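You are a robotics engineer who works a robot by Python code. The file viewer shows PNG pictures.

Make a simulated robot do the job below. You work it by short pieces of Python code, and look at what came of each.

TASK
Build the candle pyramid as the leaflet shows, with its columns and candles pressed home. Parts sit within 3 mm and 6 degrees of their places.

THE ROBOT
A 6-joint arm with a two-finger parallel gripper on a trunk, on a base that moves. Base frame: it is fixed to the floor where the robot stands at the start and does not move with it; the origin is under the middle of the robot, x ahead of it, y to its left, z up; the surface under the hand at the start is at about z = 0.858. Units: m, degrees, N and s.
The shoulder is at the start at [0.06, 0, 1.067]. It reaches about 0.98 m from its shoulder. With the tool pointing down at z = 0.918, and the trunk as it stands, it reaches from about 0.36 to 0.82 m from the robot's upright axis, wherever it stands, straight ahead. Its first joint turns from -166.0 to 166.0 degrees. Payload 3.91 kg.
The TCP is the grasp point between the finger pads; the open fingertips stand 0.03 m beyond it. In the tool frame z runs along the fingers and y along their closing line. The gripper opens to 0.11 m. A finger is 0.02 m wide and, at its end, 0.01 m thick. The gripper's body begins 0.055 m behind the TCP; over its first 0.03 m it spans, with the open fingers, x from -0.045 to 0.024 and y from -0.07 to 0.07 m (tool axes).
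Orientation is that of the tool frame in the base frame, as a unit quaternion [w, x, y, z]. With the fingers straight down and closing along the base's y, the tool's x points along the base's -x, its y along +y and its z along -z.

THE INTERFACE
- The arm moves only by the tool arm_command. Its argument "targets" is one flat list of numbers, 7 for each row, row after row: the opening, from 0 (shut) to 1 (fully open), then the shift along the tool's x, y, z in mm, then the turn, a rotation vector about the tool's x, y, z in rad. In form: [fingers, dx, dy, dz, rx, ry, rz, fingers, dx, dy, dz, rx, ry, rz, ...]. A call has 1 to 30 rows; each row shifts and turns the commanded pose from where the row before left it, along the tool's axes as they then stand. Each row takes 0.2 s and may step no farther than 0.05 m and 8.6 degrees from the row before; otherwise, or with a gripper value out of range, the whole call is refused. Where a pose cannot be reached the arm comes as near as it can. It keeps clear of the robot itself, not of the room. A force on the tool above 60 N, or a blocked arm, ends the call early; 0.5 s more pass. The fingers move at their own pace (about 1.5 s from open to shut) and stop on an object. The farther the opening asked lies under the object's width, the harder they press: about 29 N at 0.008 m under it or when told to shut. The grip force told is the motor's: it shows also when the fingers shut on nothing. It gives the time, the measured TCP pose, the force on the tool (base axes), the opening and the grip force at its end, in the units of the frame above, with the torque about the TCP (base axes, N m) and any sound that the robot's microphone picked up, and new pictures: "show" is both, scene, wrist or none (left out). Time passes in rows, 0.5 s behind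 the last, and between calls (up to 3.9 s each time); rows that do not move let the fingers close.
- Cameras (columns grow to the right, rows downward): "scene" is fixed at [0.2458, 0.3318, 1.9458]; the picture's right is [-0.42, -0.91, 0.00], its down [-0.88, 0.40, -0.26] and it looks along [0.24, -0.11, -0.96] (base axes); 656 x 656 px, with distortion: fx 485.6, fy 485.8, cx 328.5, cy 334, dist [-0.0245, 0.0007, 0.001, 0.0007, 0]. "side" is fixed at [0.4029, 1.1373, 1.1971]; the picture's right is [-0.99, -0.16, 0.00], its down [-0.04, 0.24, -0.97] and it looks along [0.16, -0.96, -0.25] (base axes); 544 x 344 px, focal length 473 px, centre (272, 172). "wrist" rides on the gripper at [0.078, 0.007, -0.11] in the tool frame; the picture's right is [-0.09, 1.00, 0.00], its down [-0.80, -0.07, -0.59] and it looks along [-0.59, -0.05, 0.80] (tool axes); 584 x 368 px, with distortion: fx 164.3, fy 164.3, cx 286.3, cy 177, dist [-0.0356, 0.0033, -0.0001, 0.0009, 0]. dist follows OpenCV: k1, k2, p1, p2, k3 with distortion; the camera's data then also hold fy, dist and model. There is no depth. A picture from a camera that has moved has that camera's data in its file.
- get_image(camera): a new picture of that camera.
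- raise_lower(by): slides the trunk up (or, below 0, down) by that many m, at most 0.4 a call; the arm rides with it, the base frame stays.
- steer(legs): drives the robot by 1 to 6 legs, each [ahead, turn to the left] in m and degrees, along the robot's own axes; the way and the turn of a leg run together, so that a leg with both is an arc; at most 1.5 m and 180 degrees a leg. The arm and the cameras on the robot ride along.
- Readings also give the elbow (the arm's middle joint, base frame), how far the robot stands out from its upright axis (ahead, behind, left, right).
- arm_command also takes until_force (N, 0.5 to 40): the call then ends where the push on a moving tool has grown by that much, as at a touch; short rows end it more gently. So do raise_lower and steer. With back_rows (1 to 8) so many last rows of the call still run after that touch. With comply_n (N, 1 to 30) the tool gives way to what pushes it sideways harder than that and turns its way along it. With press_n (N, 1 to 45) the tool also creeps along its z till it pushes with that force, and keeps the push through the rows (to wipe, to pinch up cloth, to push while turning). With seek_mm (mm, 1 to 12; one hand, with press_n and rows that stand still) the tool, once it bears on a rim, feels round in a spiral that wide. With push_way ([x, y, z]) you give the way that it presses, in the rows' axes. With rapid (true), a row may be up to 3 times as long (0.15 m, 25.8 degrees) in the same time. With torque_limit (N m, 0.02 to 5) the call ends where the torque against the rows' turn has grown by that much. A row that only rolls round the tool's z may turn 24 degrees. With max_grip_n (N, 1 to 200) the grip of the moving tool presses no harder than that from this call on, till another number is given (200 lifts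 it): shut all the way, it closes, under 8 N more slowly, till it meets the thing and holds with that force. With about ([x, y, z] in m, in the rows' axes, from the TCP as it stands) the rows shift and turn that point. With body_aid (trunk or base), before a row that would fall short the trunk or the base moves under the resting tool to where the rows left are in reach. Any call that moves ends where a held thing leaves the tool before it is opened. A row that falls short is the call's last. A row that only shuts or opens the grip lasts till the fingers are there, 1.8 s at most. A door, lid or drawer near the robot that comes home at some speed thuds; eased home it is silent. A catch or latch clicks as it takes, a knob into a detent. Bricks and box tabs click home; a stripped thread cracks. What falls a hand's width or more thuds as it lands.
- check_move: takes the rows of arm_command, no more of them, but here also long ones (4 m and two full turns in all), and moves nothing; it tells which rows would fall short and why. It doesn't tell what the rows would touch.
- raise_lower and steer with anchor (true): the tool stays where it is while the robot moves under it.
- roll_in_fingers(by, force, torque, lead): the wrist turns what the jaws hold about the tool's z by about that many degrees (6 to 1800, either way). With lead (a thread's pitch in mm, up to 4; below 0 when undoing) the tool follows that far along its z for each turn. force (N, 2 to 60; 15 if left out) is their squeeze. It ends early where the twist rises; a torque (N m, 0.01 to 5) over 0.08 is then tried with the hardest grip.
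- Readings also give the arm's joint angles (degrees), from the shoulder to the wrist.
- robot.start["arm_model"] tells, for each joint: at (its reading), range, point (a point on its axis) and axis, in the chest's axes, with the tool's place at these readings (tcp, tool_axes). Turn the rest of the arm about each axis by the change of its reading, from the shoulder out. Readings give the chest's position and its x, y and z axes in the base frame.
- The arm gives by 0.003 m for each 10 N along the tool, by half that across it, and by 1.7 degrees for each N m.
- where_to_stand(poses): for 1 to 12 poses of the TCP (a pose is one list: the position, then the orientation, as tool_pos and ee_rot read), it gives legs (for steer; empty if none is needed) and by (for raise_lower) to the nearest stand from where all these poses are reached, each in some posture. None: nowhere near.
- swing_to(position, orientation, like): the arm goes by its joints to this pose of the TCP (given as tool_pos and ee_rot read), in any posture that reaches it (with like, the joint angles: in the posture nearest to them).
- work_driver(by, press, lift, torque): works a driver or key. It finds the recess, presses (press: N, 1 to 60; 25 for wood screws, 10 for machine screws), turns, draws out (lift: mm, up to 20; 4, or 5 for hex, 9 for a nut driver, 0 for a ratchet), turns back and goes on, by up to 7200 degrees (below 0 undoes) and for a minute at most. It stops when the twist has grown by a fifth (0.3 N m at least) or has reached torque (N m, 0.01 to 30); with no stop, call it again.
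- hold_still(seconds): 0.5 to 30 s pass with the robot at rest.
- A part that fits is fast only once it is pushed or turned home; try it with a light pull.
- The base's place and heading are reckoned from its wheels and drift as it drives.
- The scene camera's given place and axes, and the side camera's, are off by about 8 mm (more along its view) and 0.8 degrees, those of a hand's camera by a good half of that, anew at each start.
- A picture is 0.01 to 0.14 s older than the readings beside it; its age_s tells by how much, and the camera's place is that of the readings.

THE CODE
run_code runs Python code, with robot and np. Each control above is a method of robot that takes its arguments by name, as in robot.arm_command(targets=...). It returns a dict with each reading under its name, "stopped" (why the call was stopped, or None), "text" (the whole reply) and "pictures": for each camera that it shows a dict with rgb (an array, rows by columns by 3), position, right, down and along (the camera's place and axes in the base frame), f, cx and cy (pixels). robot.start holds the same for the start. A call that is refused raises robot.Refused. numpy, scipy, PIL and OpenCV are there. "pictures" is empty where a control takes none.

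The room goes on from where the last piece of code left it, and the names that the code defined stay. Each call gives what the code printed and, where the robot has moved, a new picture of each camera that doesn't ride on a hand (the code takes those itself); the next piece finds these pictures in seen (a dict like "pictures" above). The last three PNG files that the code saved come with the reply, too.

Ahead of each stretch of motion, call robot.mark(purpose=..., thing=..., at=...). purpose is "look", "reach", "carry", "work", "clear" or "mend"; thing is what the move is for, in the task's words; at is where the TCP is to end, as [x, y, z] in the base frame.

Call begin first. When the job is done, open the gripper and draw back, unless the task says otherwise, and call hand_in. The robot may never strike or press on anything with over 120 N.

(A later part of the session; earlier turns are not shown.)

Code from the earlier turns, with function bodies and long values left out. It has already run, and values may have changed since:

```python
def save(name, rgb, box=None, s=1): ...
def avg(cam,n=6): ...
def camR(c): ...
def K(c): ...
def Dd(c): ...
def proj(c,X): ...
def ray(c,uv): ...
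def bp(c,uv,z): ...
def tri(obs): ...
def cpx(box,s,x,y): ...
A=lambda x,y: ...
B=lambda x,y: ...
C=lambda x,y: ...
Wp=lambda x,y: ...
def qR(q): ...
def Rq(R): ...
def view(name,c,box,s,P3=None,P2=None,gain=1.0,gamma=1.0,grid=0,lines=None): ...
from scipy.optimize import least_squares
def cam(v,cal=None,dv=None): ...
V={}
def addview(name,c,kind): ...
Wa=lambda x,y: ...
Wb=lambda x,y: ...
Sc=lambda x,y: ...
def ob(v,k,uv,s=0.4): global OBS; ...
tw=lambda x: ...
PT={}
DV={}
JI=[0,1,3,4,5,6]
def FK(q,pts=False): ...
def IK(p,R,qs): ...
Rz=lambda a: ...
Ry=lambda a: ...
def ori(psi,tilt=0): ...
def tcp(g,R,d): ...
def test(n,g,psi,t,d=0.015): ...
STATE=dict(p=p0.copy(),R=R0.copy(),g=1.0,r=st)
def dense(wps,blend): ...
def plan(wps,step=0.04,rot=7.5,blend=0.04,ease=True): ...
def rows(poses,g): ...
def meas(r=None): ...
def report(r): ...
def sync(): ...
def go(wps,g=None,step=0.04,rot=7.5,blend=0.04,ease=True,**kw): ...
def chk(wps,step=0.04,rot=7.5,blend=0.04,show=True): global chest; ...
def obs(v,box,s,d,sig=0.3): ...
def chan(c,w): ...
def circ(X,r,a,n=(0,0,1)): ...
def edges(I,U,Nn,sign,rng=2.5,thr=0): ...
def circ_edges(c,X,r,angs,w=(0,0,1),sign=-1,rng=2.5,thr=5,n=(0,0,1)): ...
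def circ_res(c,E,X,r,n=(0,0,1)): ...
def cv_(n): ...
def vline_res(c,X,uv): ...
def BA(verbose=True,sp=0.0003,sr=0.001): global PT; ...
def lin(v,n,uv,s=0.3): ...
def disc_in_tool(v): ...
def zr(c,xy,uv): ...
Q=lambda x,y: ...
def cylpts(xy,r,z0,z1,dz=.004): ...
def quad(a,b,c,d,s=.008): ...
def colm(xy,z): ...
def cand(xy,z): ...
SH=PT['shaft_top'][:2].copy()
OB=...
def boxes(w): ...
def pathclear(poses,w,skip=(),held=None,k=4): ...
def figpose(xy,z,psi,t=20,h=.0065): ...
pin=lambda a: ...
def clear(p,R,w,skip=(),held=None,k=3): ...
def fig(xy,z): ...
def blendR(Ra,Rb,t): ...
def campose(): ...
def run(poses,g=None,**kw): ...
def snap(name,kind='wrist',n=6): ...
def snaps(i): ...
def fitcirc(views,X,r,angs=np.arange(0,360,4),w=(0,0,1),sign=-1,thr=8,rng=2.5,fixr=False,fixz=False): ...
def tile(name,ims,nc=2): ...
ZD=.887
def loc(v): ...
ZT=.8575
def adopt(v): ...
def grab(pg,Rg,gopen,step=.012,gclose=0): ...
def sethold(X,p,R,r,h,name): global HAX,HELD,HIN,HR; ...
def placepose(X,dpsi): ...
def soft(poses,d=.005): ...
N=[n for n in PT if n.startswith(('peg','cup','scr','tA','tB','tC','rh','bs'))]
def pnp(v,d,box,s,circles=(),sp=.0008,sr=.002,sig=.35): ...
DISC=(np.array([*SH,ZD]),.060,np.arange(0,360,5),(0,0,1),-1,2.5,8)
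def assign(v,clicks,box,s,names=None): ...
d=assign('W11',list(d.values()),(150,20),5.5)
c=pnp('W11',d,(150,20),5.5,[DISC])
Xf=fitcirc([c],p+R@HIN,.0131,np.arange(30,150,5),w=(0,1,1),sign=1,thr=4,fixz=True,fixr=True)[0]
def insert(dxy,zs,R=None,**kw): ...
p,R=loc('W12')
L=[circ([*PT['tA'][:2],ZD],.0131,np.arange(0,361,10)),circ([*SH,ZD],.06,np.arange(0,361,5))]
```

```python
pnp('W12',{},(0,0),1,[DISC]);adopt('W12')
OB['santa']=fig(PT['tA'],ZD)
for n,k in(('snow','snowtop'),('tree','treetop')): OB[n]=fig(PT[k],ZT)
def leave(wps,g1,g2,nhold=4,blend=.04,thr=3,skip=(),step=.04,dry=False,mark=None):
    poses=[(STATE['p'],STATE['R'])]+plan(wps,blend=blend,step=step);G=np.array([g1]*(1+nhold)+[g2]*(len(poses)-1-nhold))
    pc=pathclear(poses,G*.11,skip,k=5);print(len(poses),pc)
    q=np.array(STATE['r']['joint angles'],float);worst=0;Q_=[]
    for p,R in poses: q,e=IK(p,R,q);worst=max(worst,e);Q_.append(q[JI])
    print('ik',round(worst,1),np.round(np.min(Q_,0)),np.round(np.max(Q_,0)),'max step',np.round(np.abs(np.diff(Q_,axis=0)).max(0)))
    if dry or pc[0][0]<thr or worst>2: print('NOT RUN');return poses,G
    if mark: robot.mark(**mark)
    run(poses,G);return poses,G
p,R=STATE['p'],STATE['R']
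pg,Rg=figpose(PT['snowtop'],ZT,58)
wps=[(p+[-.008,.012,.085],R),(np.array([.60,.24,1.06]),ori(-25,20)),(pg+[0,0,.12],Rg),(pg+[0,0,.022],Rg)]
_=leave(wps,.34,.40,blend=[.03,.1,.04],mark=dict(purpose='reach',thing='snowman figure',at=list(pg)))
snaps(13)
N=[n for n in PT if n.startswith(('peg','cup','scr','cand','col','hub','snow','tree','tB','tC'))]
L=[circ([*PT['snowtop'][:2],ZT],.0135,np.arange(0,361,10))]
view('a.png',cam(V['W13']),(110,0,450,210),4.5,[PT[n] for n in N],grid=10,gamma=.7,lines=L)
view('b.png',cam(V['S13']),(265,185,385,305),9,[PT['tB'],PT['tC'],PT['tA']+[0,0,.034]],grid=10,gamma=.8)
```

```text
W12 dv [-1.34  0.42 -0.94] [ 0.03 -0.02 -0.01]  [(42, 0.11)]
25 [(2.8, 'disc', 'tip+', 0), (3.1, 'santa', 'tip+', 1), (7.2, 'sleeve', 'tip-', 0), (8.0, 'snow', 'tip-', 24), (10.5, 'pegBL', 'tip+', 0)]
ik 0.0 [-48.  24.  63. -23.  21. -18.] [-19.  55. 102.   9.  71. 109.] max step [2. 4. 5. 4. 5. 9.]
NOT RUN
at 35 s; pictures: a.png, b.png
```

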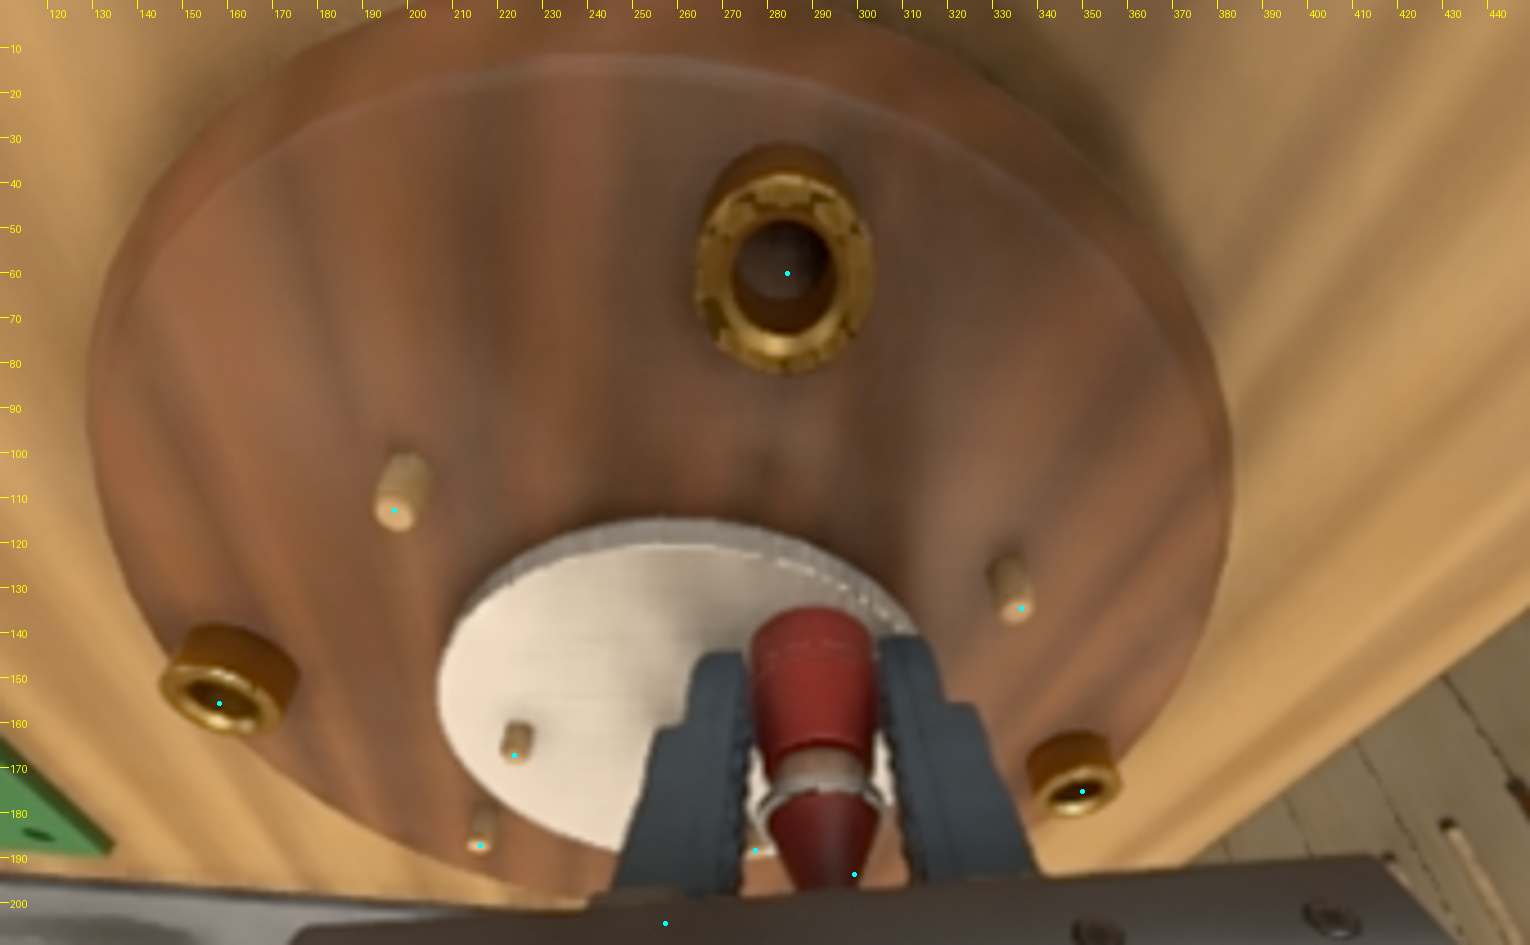

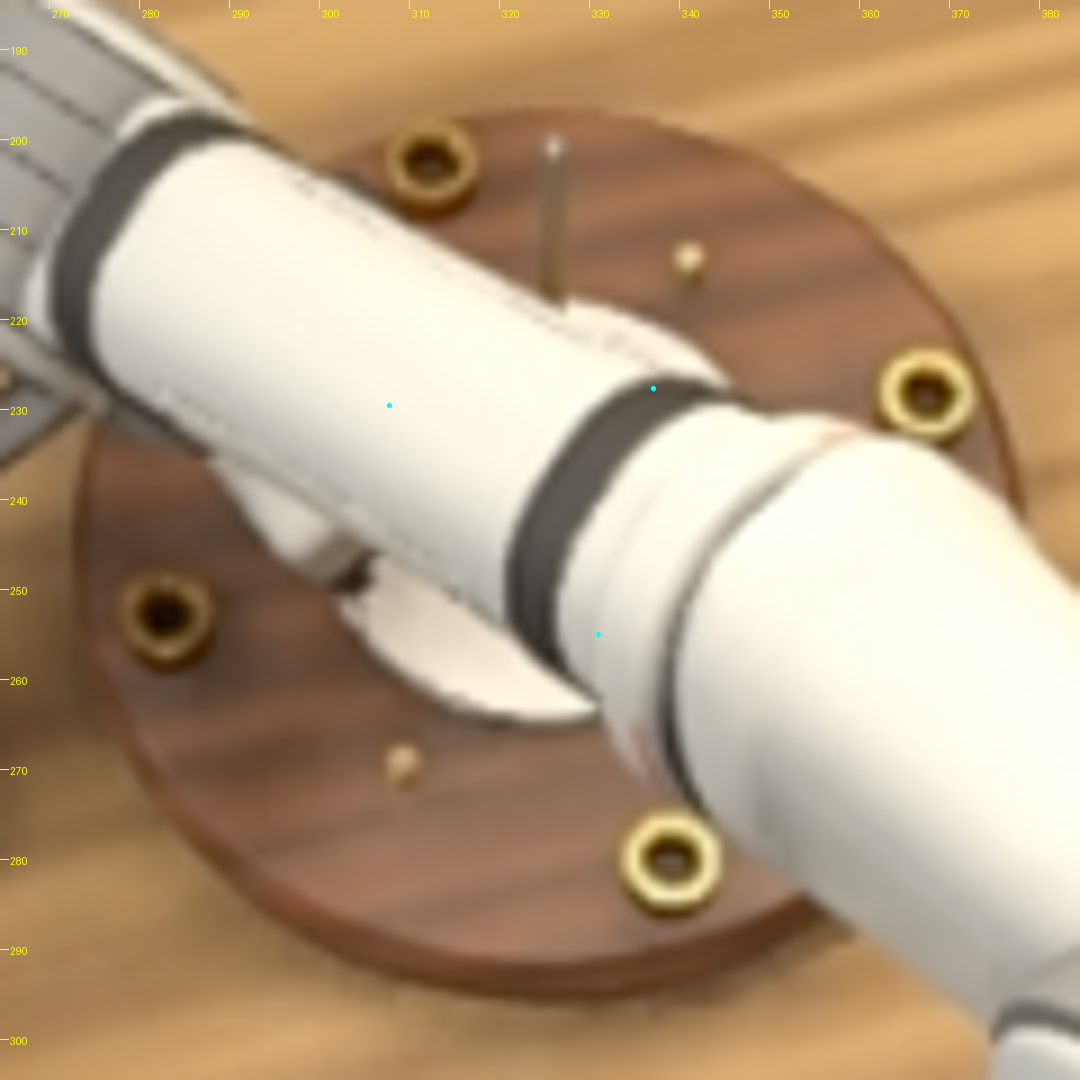

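```python
STATE['p']=STATE['p']+[0.0002,0.0004,.0009]
_=leave(wps,.35,.40,blend=[.03,.1,.04],skip=['disc'],mark=dict(purpose='reach',thing='snowman figure',at=list(pg)))
snaps(13)
L=[circ([*PT['snowtop'][:2],ZT],.0135,np.arange(0,361,10))]
view('a.png',cam(V['W13']),(110,0,450,210),4.5,[PT[n] for n in N],grid=10,gamma=.7,lines=L)
view('b.png',cam(V['S13']),(265,185,385,305),9,[PT['tB'],PT['tC'],PT['tA']+[0,0,.034]],grid=10,gamma=.8)
```

```text
25 [(3.9, 'santa', 'tip+', 1), (7.6, 'sleeve', 'tip-', 0), (8.0, 'snow', 'tip-', 24), (9.8, 'pegBL', 'tip+', 0), (13.5, 'shaft', 'tip-', 0)]
ik 0.0 [-48.  24.  63. -23.  21. -18.] [-19.  55. 102.   9.  71. 109.] max step [2. 4. 5. 4. 5. 9.]
t 41.1 stop None pos [0.4599 0.4615 0.9134] err mm [ 0.8  0.8 -1.8] rot [0.28 0.13 0.12] F [-0.8, -0.6, -0.4] T [-0.01, 0.01, -0.03] w 0.0441 0.0 q [-47.7, 37.0, 0.0, 102.5, 10.4, 21.0, -19.5]
   >> joints allow a turn about the tool's z of: [190.0, -150.0]
   est [0.4593 0.4608 0.9148]
at 41 s; pictures: scene, side, a.png, b.png
```

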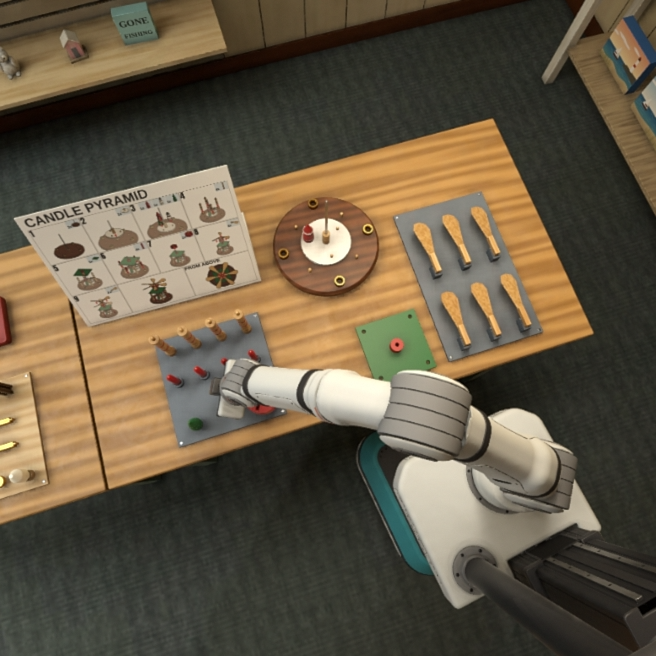

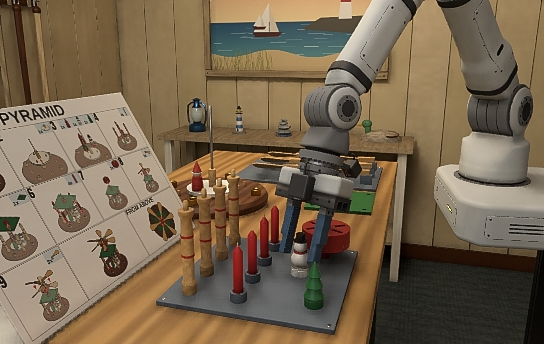

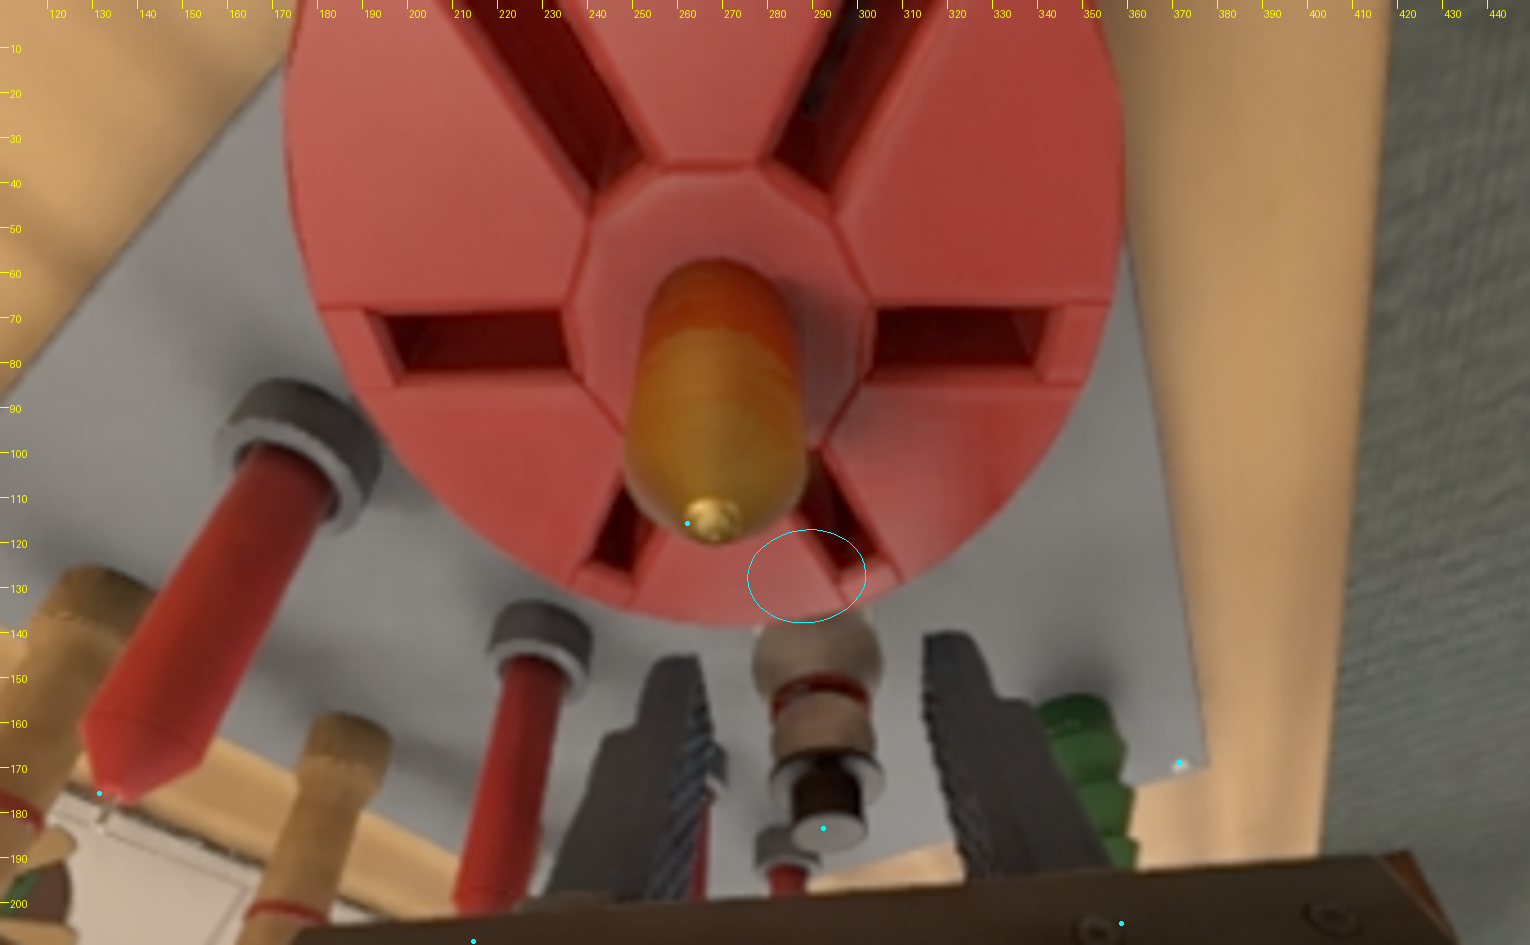

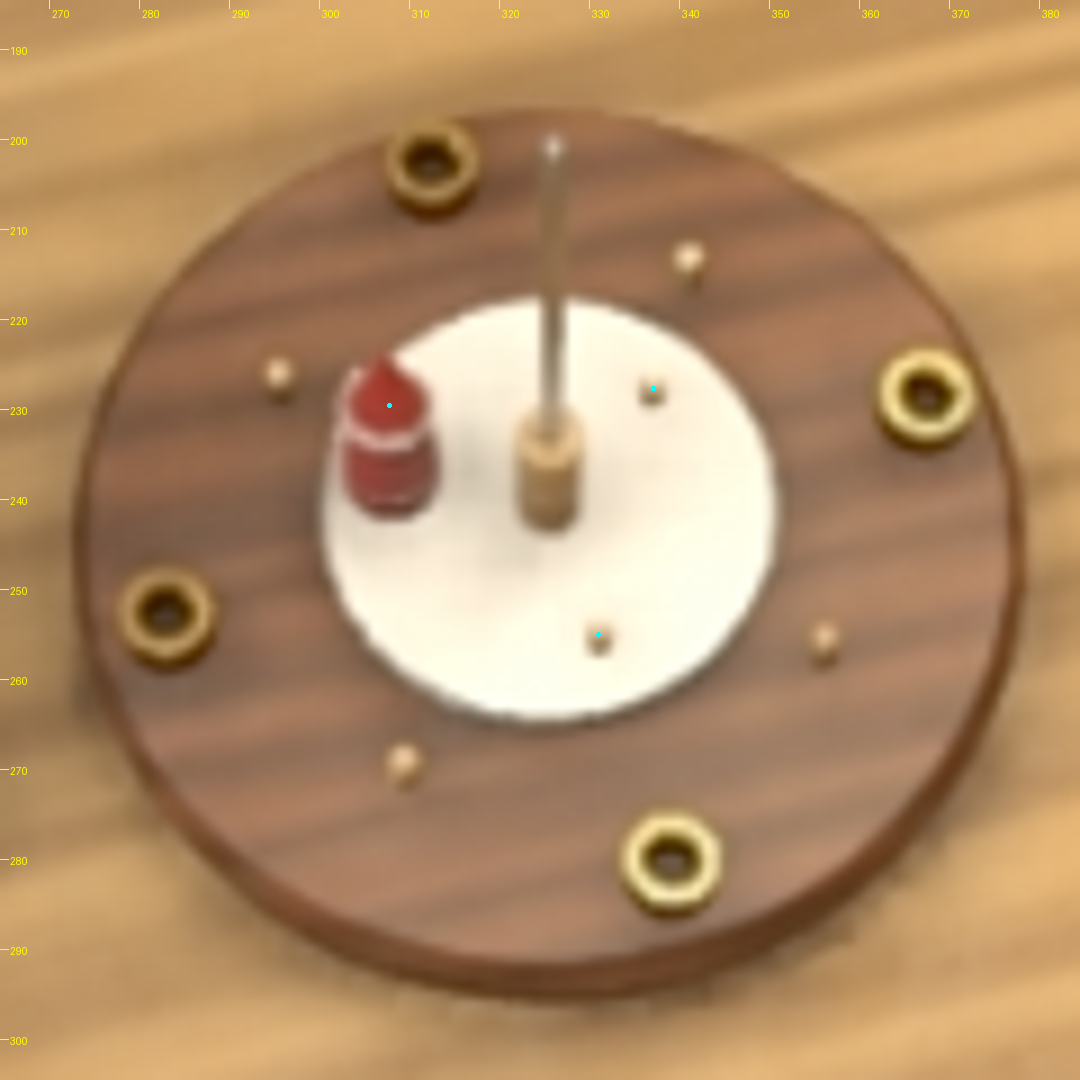

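```python
obs('W13',(110,0),4.5,dict(hubtop=(715,520),snowtop=(829,833),scrA=(1181,767)),0.4);obs('W13',(110,0),4.5,dict(cand4=(110,800)),0.9)
BA(['snow','tree','hub','cand','t'],sp=0.0006,sr=0.0017)
adopt('W13');print(STATE['p'])
pg,Rg=figpose(PT['snowtop'],ZT,58)
print(pathclear(plan([(pg,Rg)]),.044,['snow']))
grab(pg,Rg,.40)
snaps(14)
L=[circ([*PT['snowtop'][:2],ZT],.0135,np.arange(0,361,10))]
view('a.png',cam(V['W14']),(110,0,450,210),4.5,[PT[n] for n in N],grid=10,gamma=.7,lines=L)
view('b.png',cam(V['D14']),(270,215,340,290),12,[PT['snowtop']],grid=10,gamma=.7,lines=L)
```

```text
rms 0.6439862266156585 fix [ 0.3  0.5  0.   0.4 -0.2  0.8 -0.4  1.3  1.4 -0.4 -0.3  0.3 -0.8 -1.1  0.8  0.   0.1  0.1 -0.8 -0.8 -0.2 -0.5 -0.9  0.7 -0.9 -1.7] [ 1.2 -1.5  1.9  0.5 -1.2 -0.7 -1.5  0.7] [-0.4  0.9 -1.2 -0.4  0.1]
scene [3.8 3.  9.6] [-0.32  1.05 -0.54] sd [2.4 2.2 1.2] [0.11 0.13 0.07]
side [-3.6 -1.6 -5.2] [ 0.14 -0.07 -0.31] sd [1.2 1.4 1.3] [0.07 0.09 0.06]
wrist [-3.6 -4.7 -0.6] [-0.23 -0.73  0.25] sd [0.4 0.3 0.4] [0.06 0.07 0.06]
S0 44 rms 0.25 [] 
D0 37 rms 0.38 [('cupback', [-1.8, 0.2])] 
W0 21 rms 0.23 [] ([0.0, 0.1, 0.7], [0.02, 0.05, -0.05])
W1 21 rms 0.19 [] ([0.1, 0.0, -0.2], [-0.01, -0.04, 0.02])
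W2 11 rms 0.24 [] ([0.1, -0.8, 0.1], [0.06, -0.06, 0.03])
W4 9 rms 0.23 [] ([0.0, -1.2, -0.1], [-0.03, 0.06, -0.05])
W6 6 rms 0.19 [] ([0.0, 0.6, 0.2], [-0.02, 0.04, -0.01])
W7 6 rms 0.22 [] ([-0.1, 0.6, -0.0], [-0.01, -0.05, 0.06])
W5 6 rms 0.36 [('cupleft', [-1.0, 0.1])] ([-0.6, 0.5, 0.5], [0.09, 0.01, -0.08])
W8 14 rms 0.14 [] ([0.3, -0.1, 0.0], [0.02, 0.03, 0.0])
W9 5 rms 0.27 [] ([0.6, 0.4, -0.2], [0.03, -0.08, -0.12])
W10 3 rms 0.20 [] ([-0.3, 0.3, 0.1], [-0.02, 0.04, 0.08])
W11 7 rms 0.13 [] ([-0.4, 0.5, 0.2], [0.02, 0.02, 0.0])
W13 4 rms 0.31 [] ([0.6, -0.5, -0.5], [-0.06, 0.04, 0.09])
cand1 [0.5392 0.5584 0.9375] [0.7 0.9 0.6]
cand2 [0.5318 0.499  0.9376] [0.7 1.  0.6]
cand3 [0.5237 0.4391 0.9374] [0.6 0.9 0.6]
cand4 [0.5164 0.3801 0.9375] [0.6 0.6 0.5]
hubtop [0.4274 0.3972 0.9398] [0.4 0.5 0.5]
snowtop [0.463  0.467  0.9239] [0.4 0.5 0.5]
tA [0.7279 0.1476 0.8949] [0.4 0.7 0.5]
tB [0.7187 0.0758 0.895 ] [0.5 0.6 0.5]
tC [0.6612 0.1194 0.8948] [0.4 0.5 0.5]
treetop [0.4351 0.5554 0.922 ] [0.5 0.5 0.5]
tt_top [0.3959 0.2405 0.8995] [0.4 0.5 0.5]
[0.46   0.4603 0.9143]
[(12.9, 'hub', 'fing-', 1), (14.5, 'cand3', 'body', 1), (25.2, 'cand4', 'body', 1), (41.6, 'cand2', 'tip-', 1)]
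t 43.0 stop None pos [0.4593 0.4607 0.8933] err mm [0.3 0.1 0.1] rot [ 0.21  0.14 -0.3 ] F [0.4, 0.4, 0.2] T [-0.06, 0.0, 0.01] w 0.0264 29.4 q [-47.9, 39.0, 0.0, 102.8, 10.9, 18.8, -19.5]
   >> joints allow a turn about the tool's z of: [190.0, -150.0]
   est [0.4593 0.4609 0.8933]
at 43 s; pictures: scene, side, a.png, b.png
```

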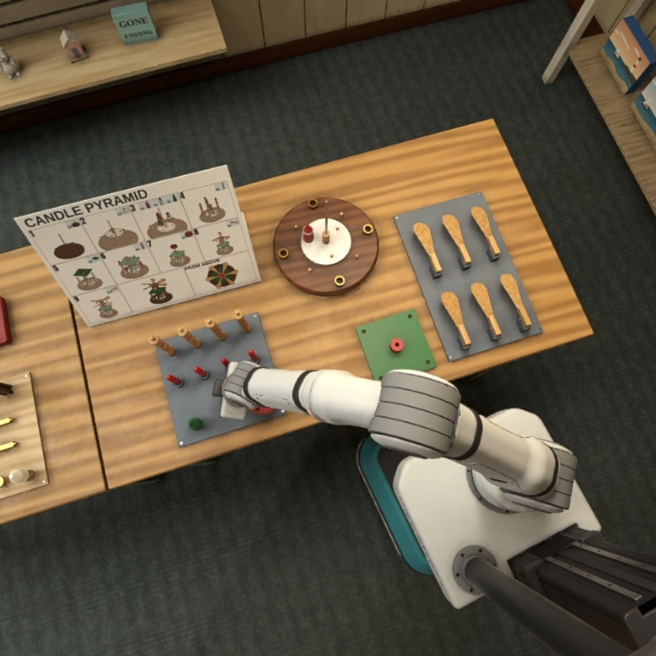

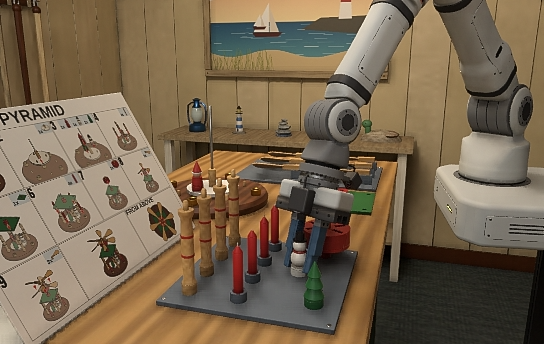

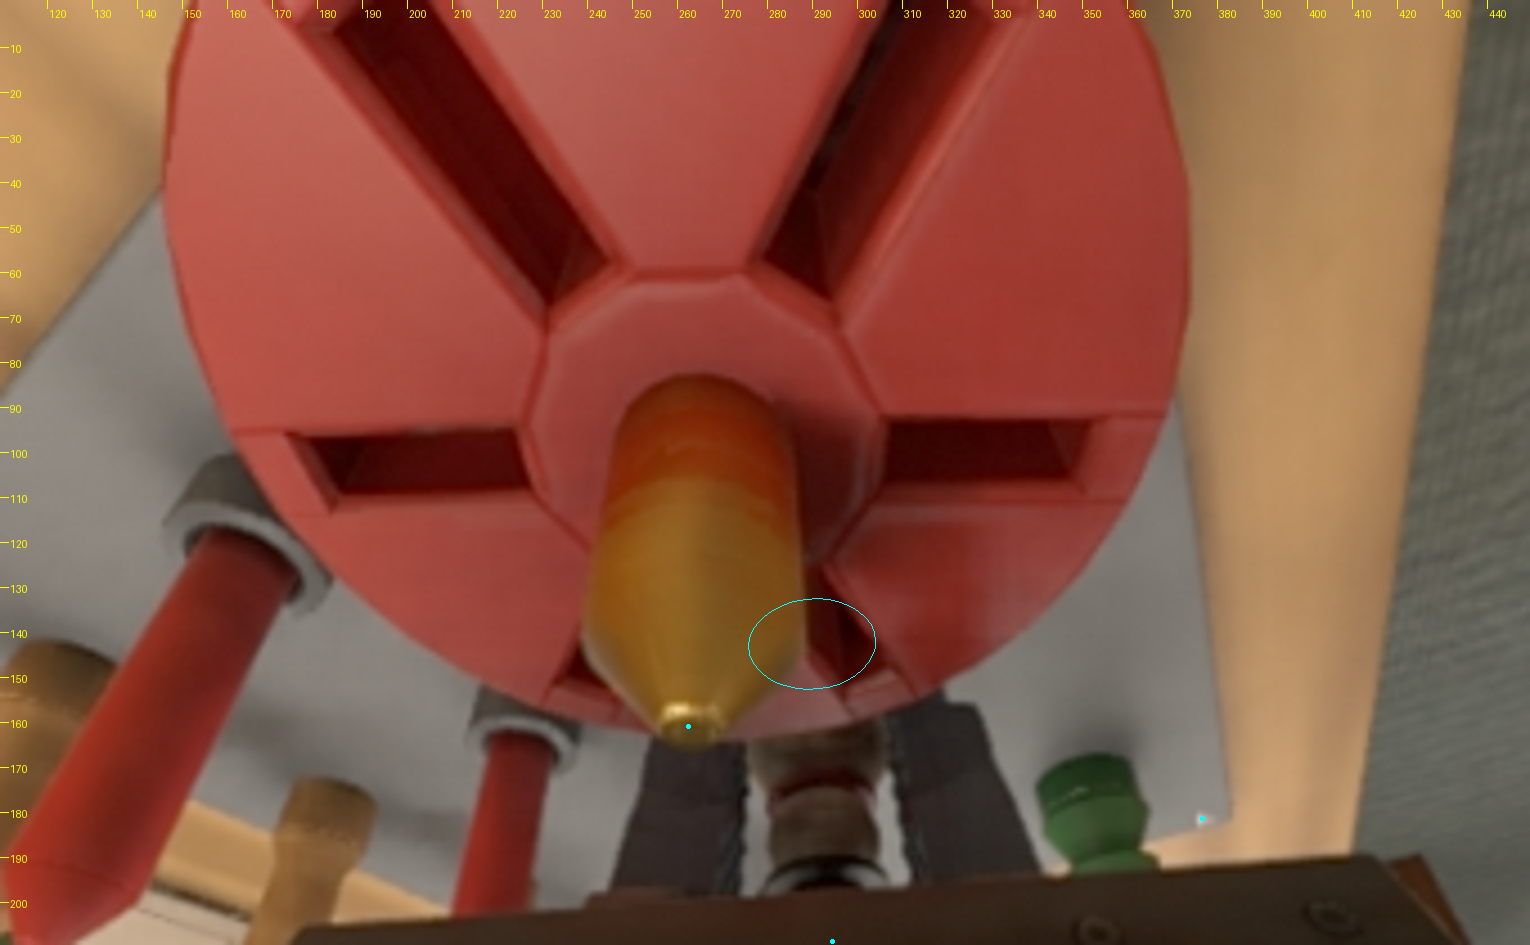

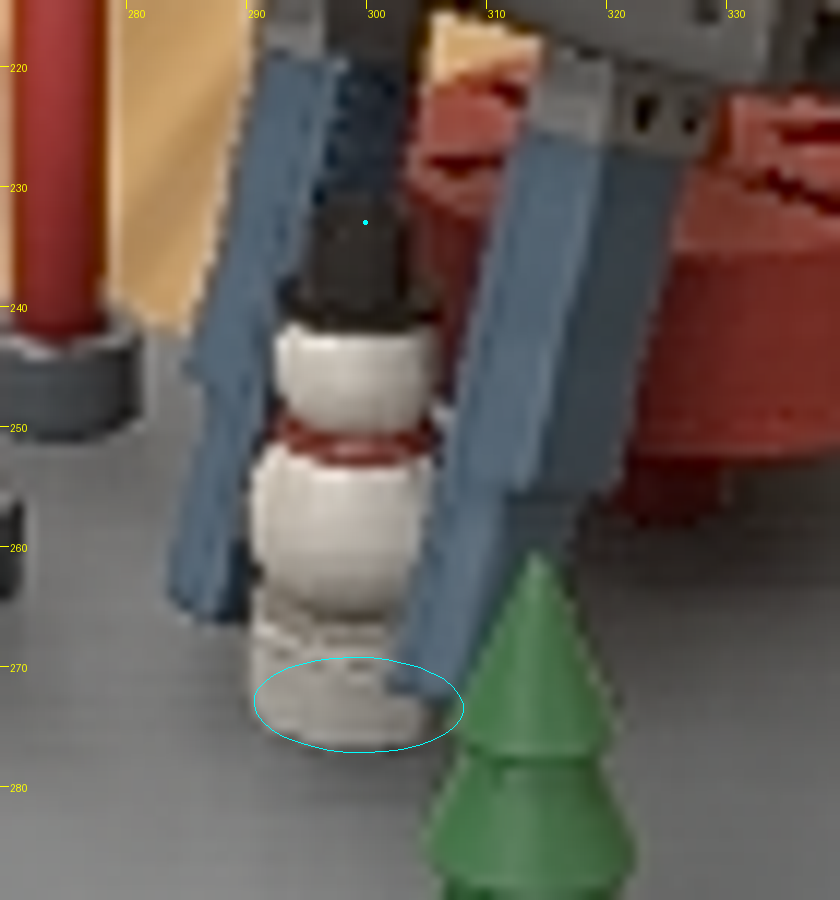

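```python
pnp('W14',dict(hubtop=(691,726),scrA=(1204,819)),(110,0),4.5,sp=.0004,sr=.001);adopt('W14');p,R=loc('W14')
sethold([*PT['snowtop'][:2],ZT],p,R,.014,.07,'snow')
def carry(wps,blend,w,thing,at,skip=(),thr=4,dry=False,step=.04):
    poses=soft(plan(wps,blend=blend,step=step));pc=pathclear(poses,w,skip,held=HELD,k=6);print(len(poses),pc)
    q=np.array(STATE['r']['joint angles'],float);worst=0;Q_=[]
    for p,R in poses: q,e=IK(p,R,q);worst=max(worst,e);Q_.append(q[JI])
    print('ik',round(worst,1),np.round(np.min(Q_,0)),np.round(np.max(Q_,0)),'max step',np.round(np.abs(np.diff(Q_,axis=0)).max(0)))
    if dry or pc[0][0]<thr or worst>2: print('NOT RUN');return False
    robot.mark(purpose='carry',thing=thing,at=[float(x) for x in at]);run(poses,0);return True
ph,Rh=placepose([*PT['tB'][:2],.912],32)
wps=[(p+[0,0,.115],R),(np.array([.59,.12,1.03]),Rz(22)@R),(ph+[-.035,-.03,.06],Rh),(ph+[0,0,.03],Rh),(ph,Rh)]
if carry(wps,[.04,.1,.04,.02],.026,'snowman figure',ph-[0,0,.025]):
    snaps(15)
    N=[n for n in PT if n.startswith(('peg','cup','scr','tB','tC','rh','bs'))]
    p,R=loc('W15');L=[circ(p+R@HIN,.0131,np.arange(0,361,10)),circ([*SH,ZD],.06,np.arange(0,361,5))]
    view('a.png',cam(V['W15']),(150,20,430,210),5.5,[PT[n] for n in N],grid=10,gamma=.7,lines=L)
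```

```text
W14 dv [ 0.2  -0.04 -0.03] [-0.01 -0.   -0.  ] {'hubtop': [-0.0, 0.0], 'scrA': [-0.1, -0.1]} []
in hand [0.0057 0.0003 0.036 ]
20 [(12.3, 'hub', 'fing-', 0), (15.4, 'cand3', 'body', 0), (16.4, 'sleeve', 'tip+', 19), (18.9, 'shaft', 'box', 19), (25.0, 'disc', 'held', 19), (25.3, 'cand4', 'body', 0)]
ik 0.0 [ -48.   22.   73.    7.   19. -102.] [  2.  48. 108.  26.  63. -16.] max step [5. 5. 8. 4. 5. 9.]
t 47.5 stop None pos [0.7186 0.0698 0.9478] err mm [-0.2  1.  -0. ] rot [-0.31 -0.14 -0.25] F [-0.3, -0.5, -0.2] T [-0.01, 0.02, 0.04] w 0.0264 29.1 q [-0.1, 48.3, 0.0, 73.6, 23.0, 60.1, -101.6]
   >> joints allow a turn about the tool's z of: [270.0, -70.0]
   est [0.7185 0.0696 0.948 ]
at 48 s; pictures: scene, side, a.png
```

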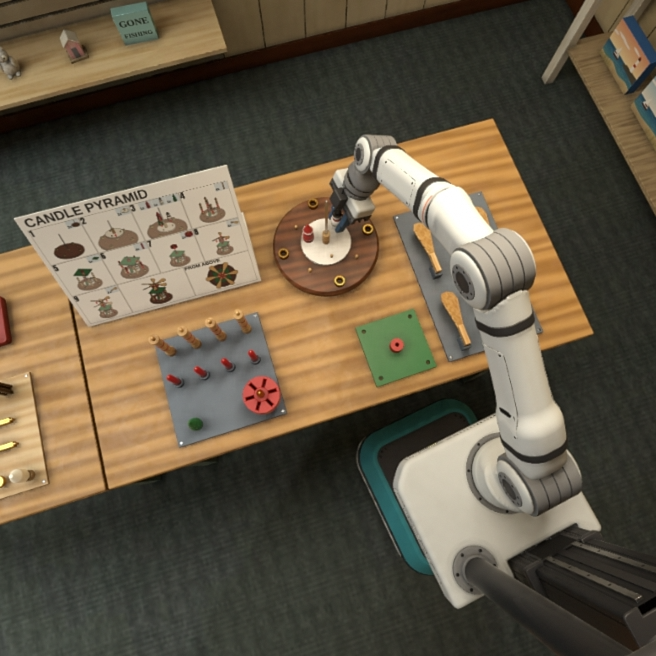

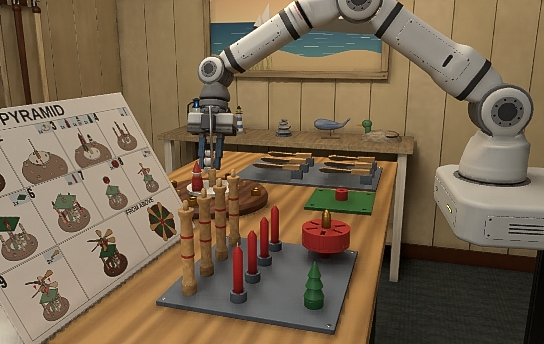

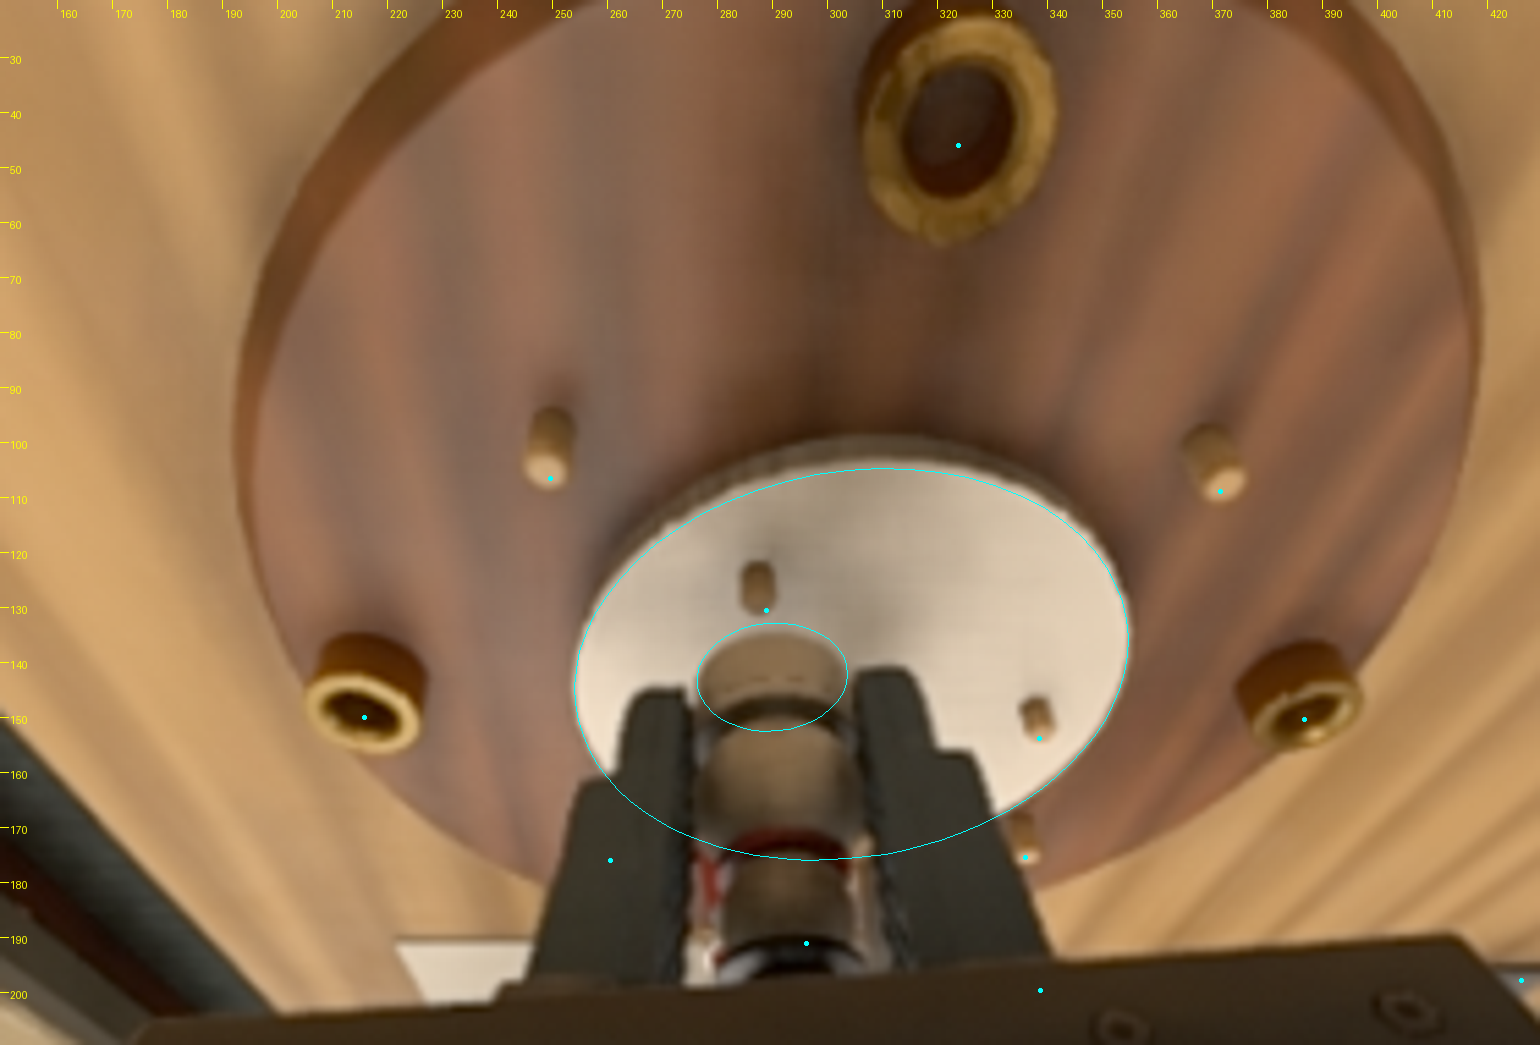

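```python
d=assign('W15',[(960,133),(546,470),(1224,484),(362,714),(1305,714),(1027,855),(1042,733)],(150,20),5.5)
c=pnp('W15',d,(150,20),5.5,[DISC]);adopt('W15');p,R=loc('W15');obs('W15',(150,20),5.5,{k:x for k,x in d.items() if k[0]!='t'},.35)
Xf=fitcirc([c],p+R@HIN,.0131,np.arange(215,325,5),w=(1,1,1),sign=1,thr=4,fixz=True,fixr=True)
print('foot',p+R@HIN,Xf,'pin',PT['tB'],proj(c,[*PT['tB'][:2],.89]))
L=[circ([*PT['tB'][:2],ZD],.003,np.arange(0,361,20)),circ(p+R@HIN,.0131,np.arange(0,361,10))]
view('a.png',c,(265,115,315,160),20,[PT['tB']],grid=5,gamma=.8,lines=L)
```

```text
W15 dv [0.1  1.31 0.22] [-0.02  0.04 -0.01] {'cupright': [-0.1, -0.1], 'pegBR': [0.5, 0.2], 'pegFR': [-0.3, 0.1], 'cupback': [0.1, -0.3], 'cupfront': [0.3, 0.1], 'pegFL': [-0.0, -0.1], 'tC': [-0.2, 0.2]} [(52, 0.11)]
foot [0.7186 0.0778 0.9124] (array([0.7189, 0.0796, 0.9124]), np.float64(0.013100029057090354), [(22, 0.02)]) pin [0.7187 0.0758 0.895 ] [[288.566  126.0426]]
at 48 s; pictures: a.png
```

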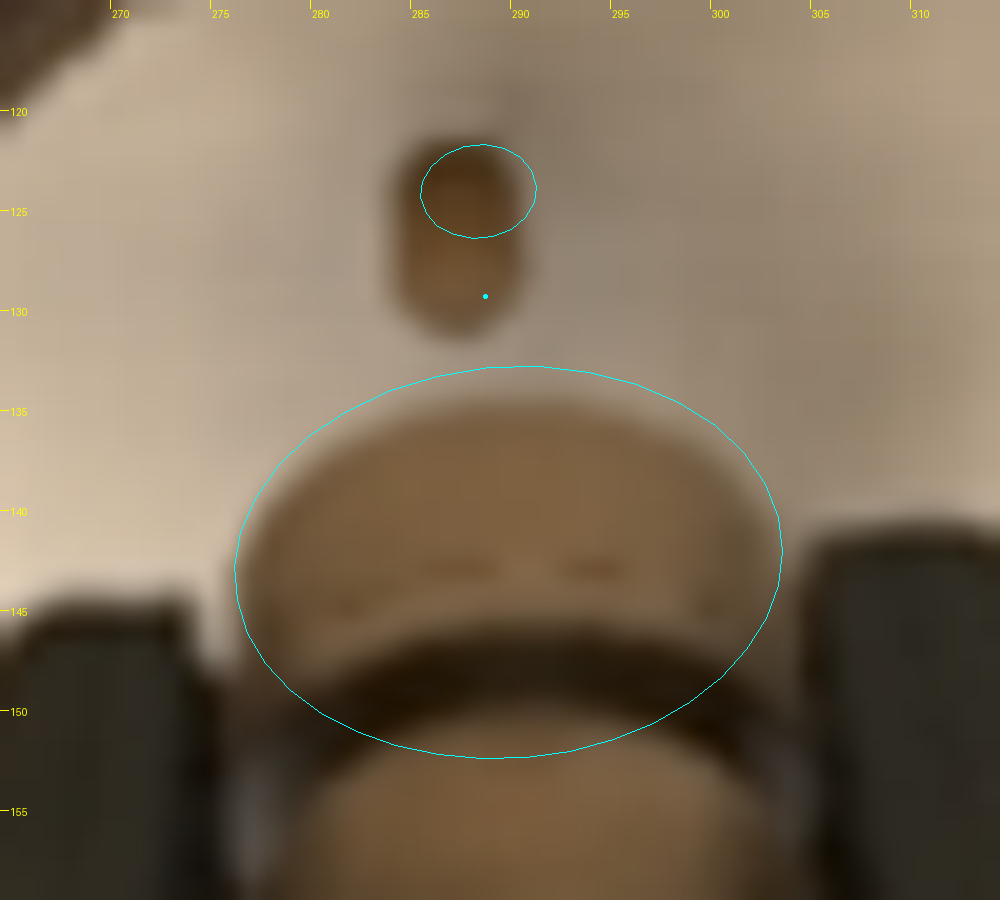

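```python
HIN=R.T@(np.array([.7188,.0793,.9124])-p);print(HIN)
insert([.0010,-.0035],[.004,.009,.013,.016,.019,.022,.025,.028,.031],until_force=6,comply_n=2)
snaps(16);p,R=loc('W16');print(p+R@HIN)
L=[circ([.7199,.0758,ZD],.0131,np.arange(0,361,10)),circ([*SH,ZD],.06,np.arange(0,361,5))]
view('a.png',cam(V['W16']),(150,20,430,210),5.5,[PT[n] for n in N],grid=10,gamma=.7,lines=L)
```

```text
[ 0.0043 -0.0002  0.0365]
t 50.0 stop stopped in row 9: the force on the tool changed by as much as was asked; the commanded pose now lies on the row's line, as far along as the tool got pos [0.7215 0.0673 0.9223] err mm [ 1.9 -0.1  5.1] rot [ 0.22 -0.39 -0.24] F [0.6, 0.6, 1.4] T [0.02, -0.02, -0.02] w 0.0264 28.9 q [0.3, 50.4, 0.0, 74.0, 24.0, 57.8, -103.3]
   >> joints allow a turn about the tool's z of: [270.0, -70.0] | stopped in row 9: the force on the tool changed by as much as was asked; the commanded pose now lies on the row's line, as far along as the tool got
   est [0.7208 0.0678 0.9225]
   went down 25.7 mm, xy [ 2.2 -3.1]
[0.7212 0.0763 0.8867]
at 50 s; pictures: scene, side, a.png
```

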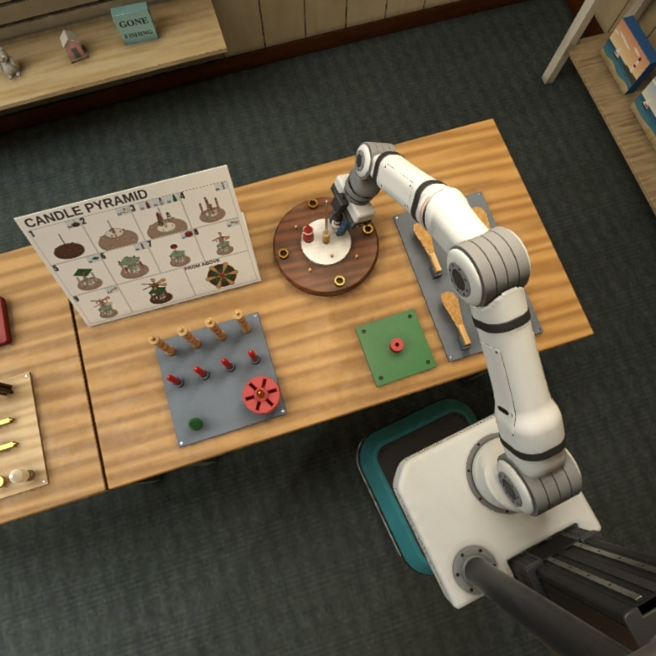

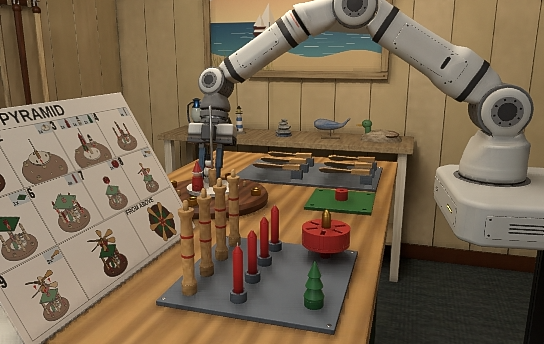

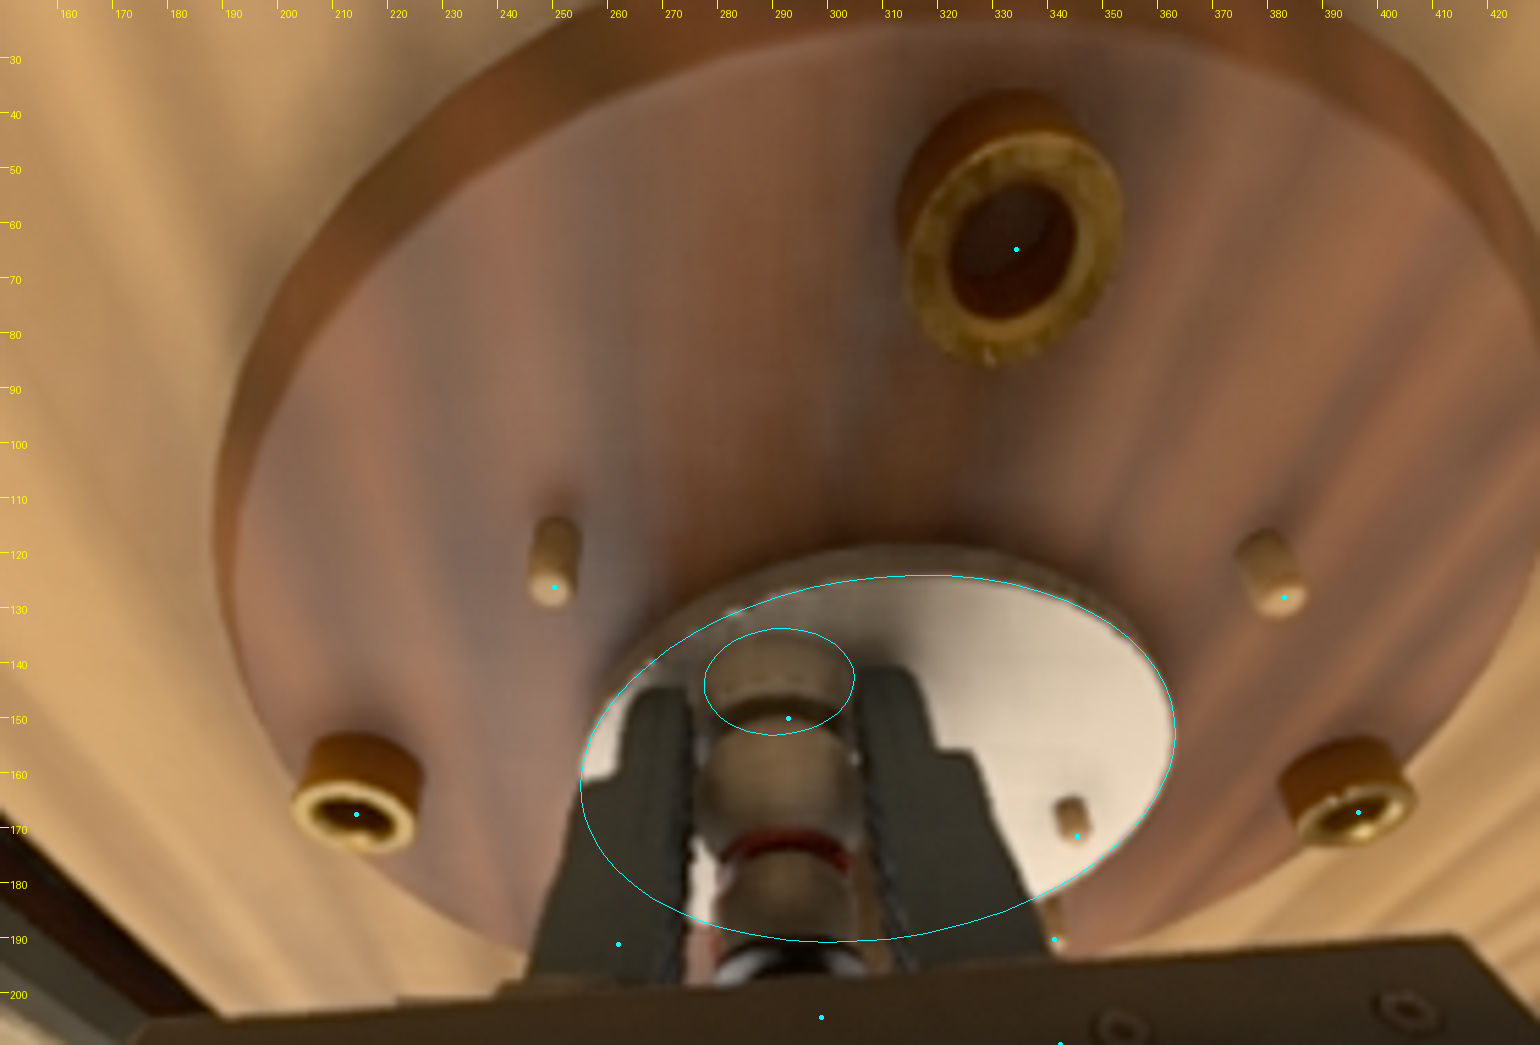

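```python
STATE['p']=STATE['p']+[-.0006,0,.0002]
OB['snow']=fig([.7203,.076],ZD)
p,R=STATE['p'],STATE['R']
pg,Rg=figpose(PT['treetop'],ZT,25)
wps=[(p+[-.004,-.012,.095],R),(np.array([.58,.08,1.035]),ori(70,20)),(pg+[0,-.01,.115],Rg),(pg+[0,0,.06],Rg),(pg+[0,0,.022],Rg)]
_=leave(wps,.35,.40,blend=[.03,.1,.04,.02],skip=['disc'],mark=dict(purpose='reach',thing='tree figure',at=list(pg)))
snaps(17)
N=[n for n in PT if n.startswith(('peg','cup','scr','cand','col','hub','tree','tC'))]
L=[circ([*PT['treetop'][:2],ZT],.0131,np.arange(0,361,10))]
view('a.png',cam(V['W17']),(110,0,450,210),4.5,[PT[n] for n in N],grid=10,gamma=.7,lines=L)
view('b.png',cam(V['S17']),(265,185,385,305),9,[PT['tC'],PT['tB']+[0,0,.058],PT['tA']+[0,0,.034]],grid=10,gamma=.8)
```

```text
23 [(4.6, 'snow', 'tip-', 1), (7.9, 'tree', 'tip+', 22), (15.1, 'pegBR', 'tip-', 0), (17.3, 'sleeve', 'tip+', 0), (19.9, 'shaft', 'box', 0)]
ik 0.0 [ -60.   18.   73.  -21.   29. -103.] [  1.  50. 113.  25.  65.  51.] max step [ 5.  7. 10.  6.  5. 13.]
t 55.5 stop None pos [0.4281 0.5503 0.9146] err mm [-0.3 -2.  -0.6] rot [-0.12  0.14  0.1 ] F [0.0, -1.0, -0.5] T [-0.03, -0.01, 0.03] w 0.044 0.0 q [-59.6, 44.1, 0.0, 88.0, -20.6, 33.1, 50.4]
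   >> joints allow a turn about the tool's z of: [120.0, -220.0]
   est [0.4286 0.5517 0.9149]
at 56 s; pictures: scene, side, a.png, b.png
```

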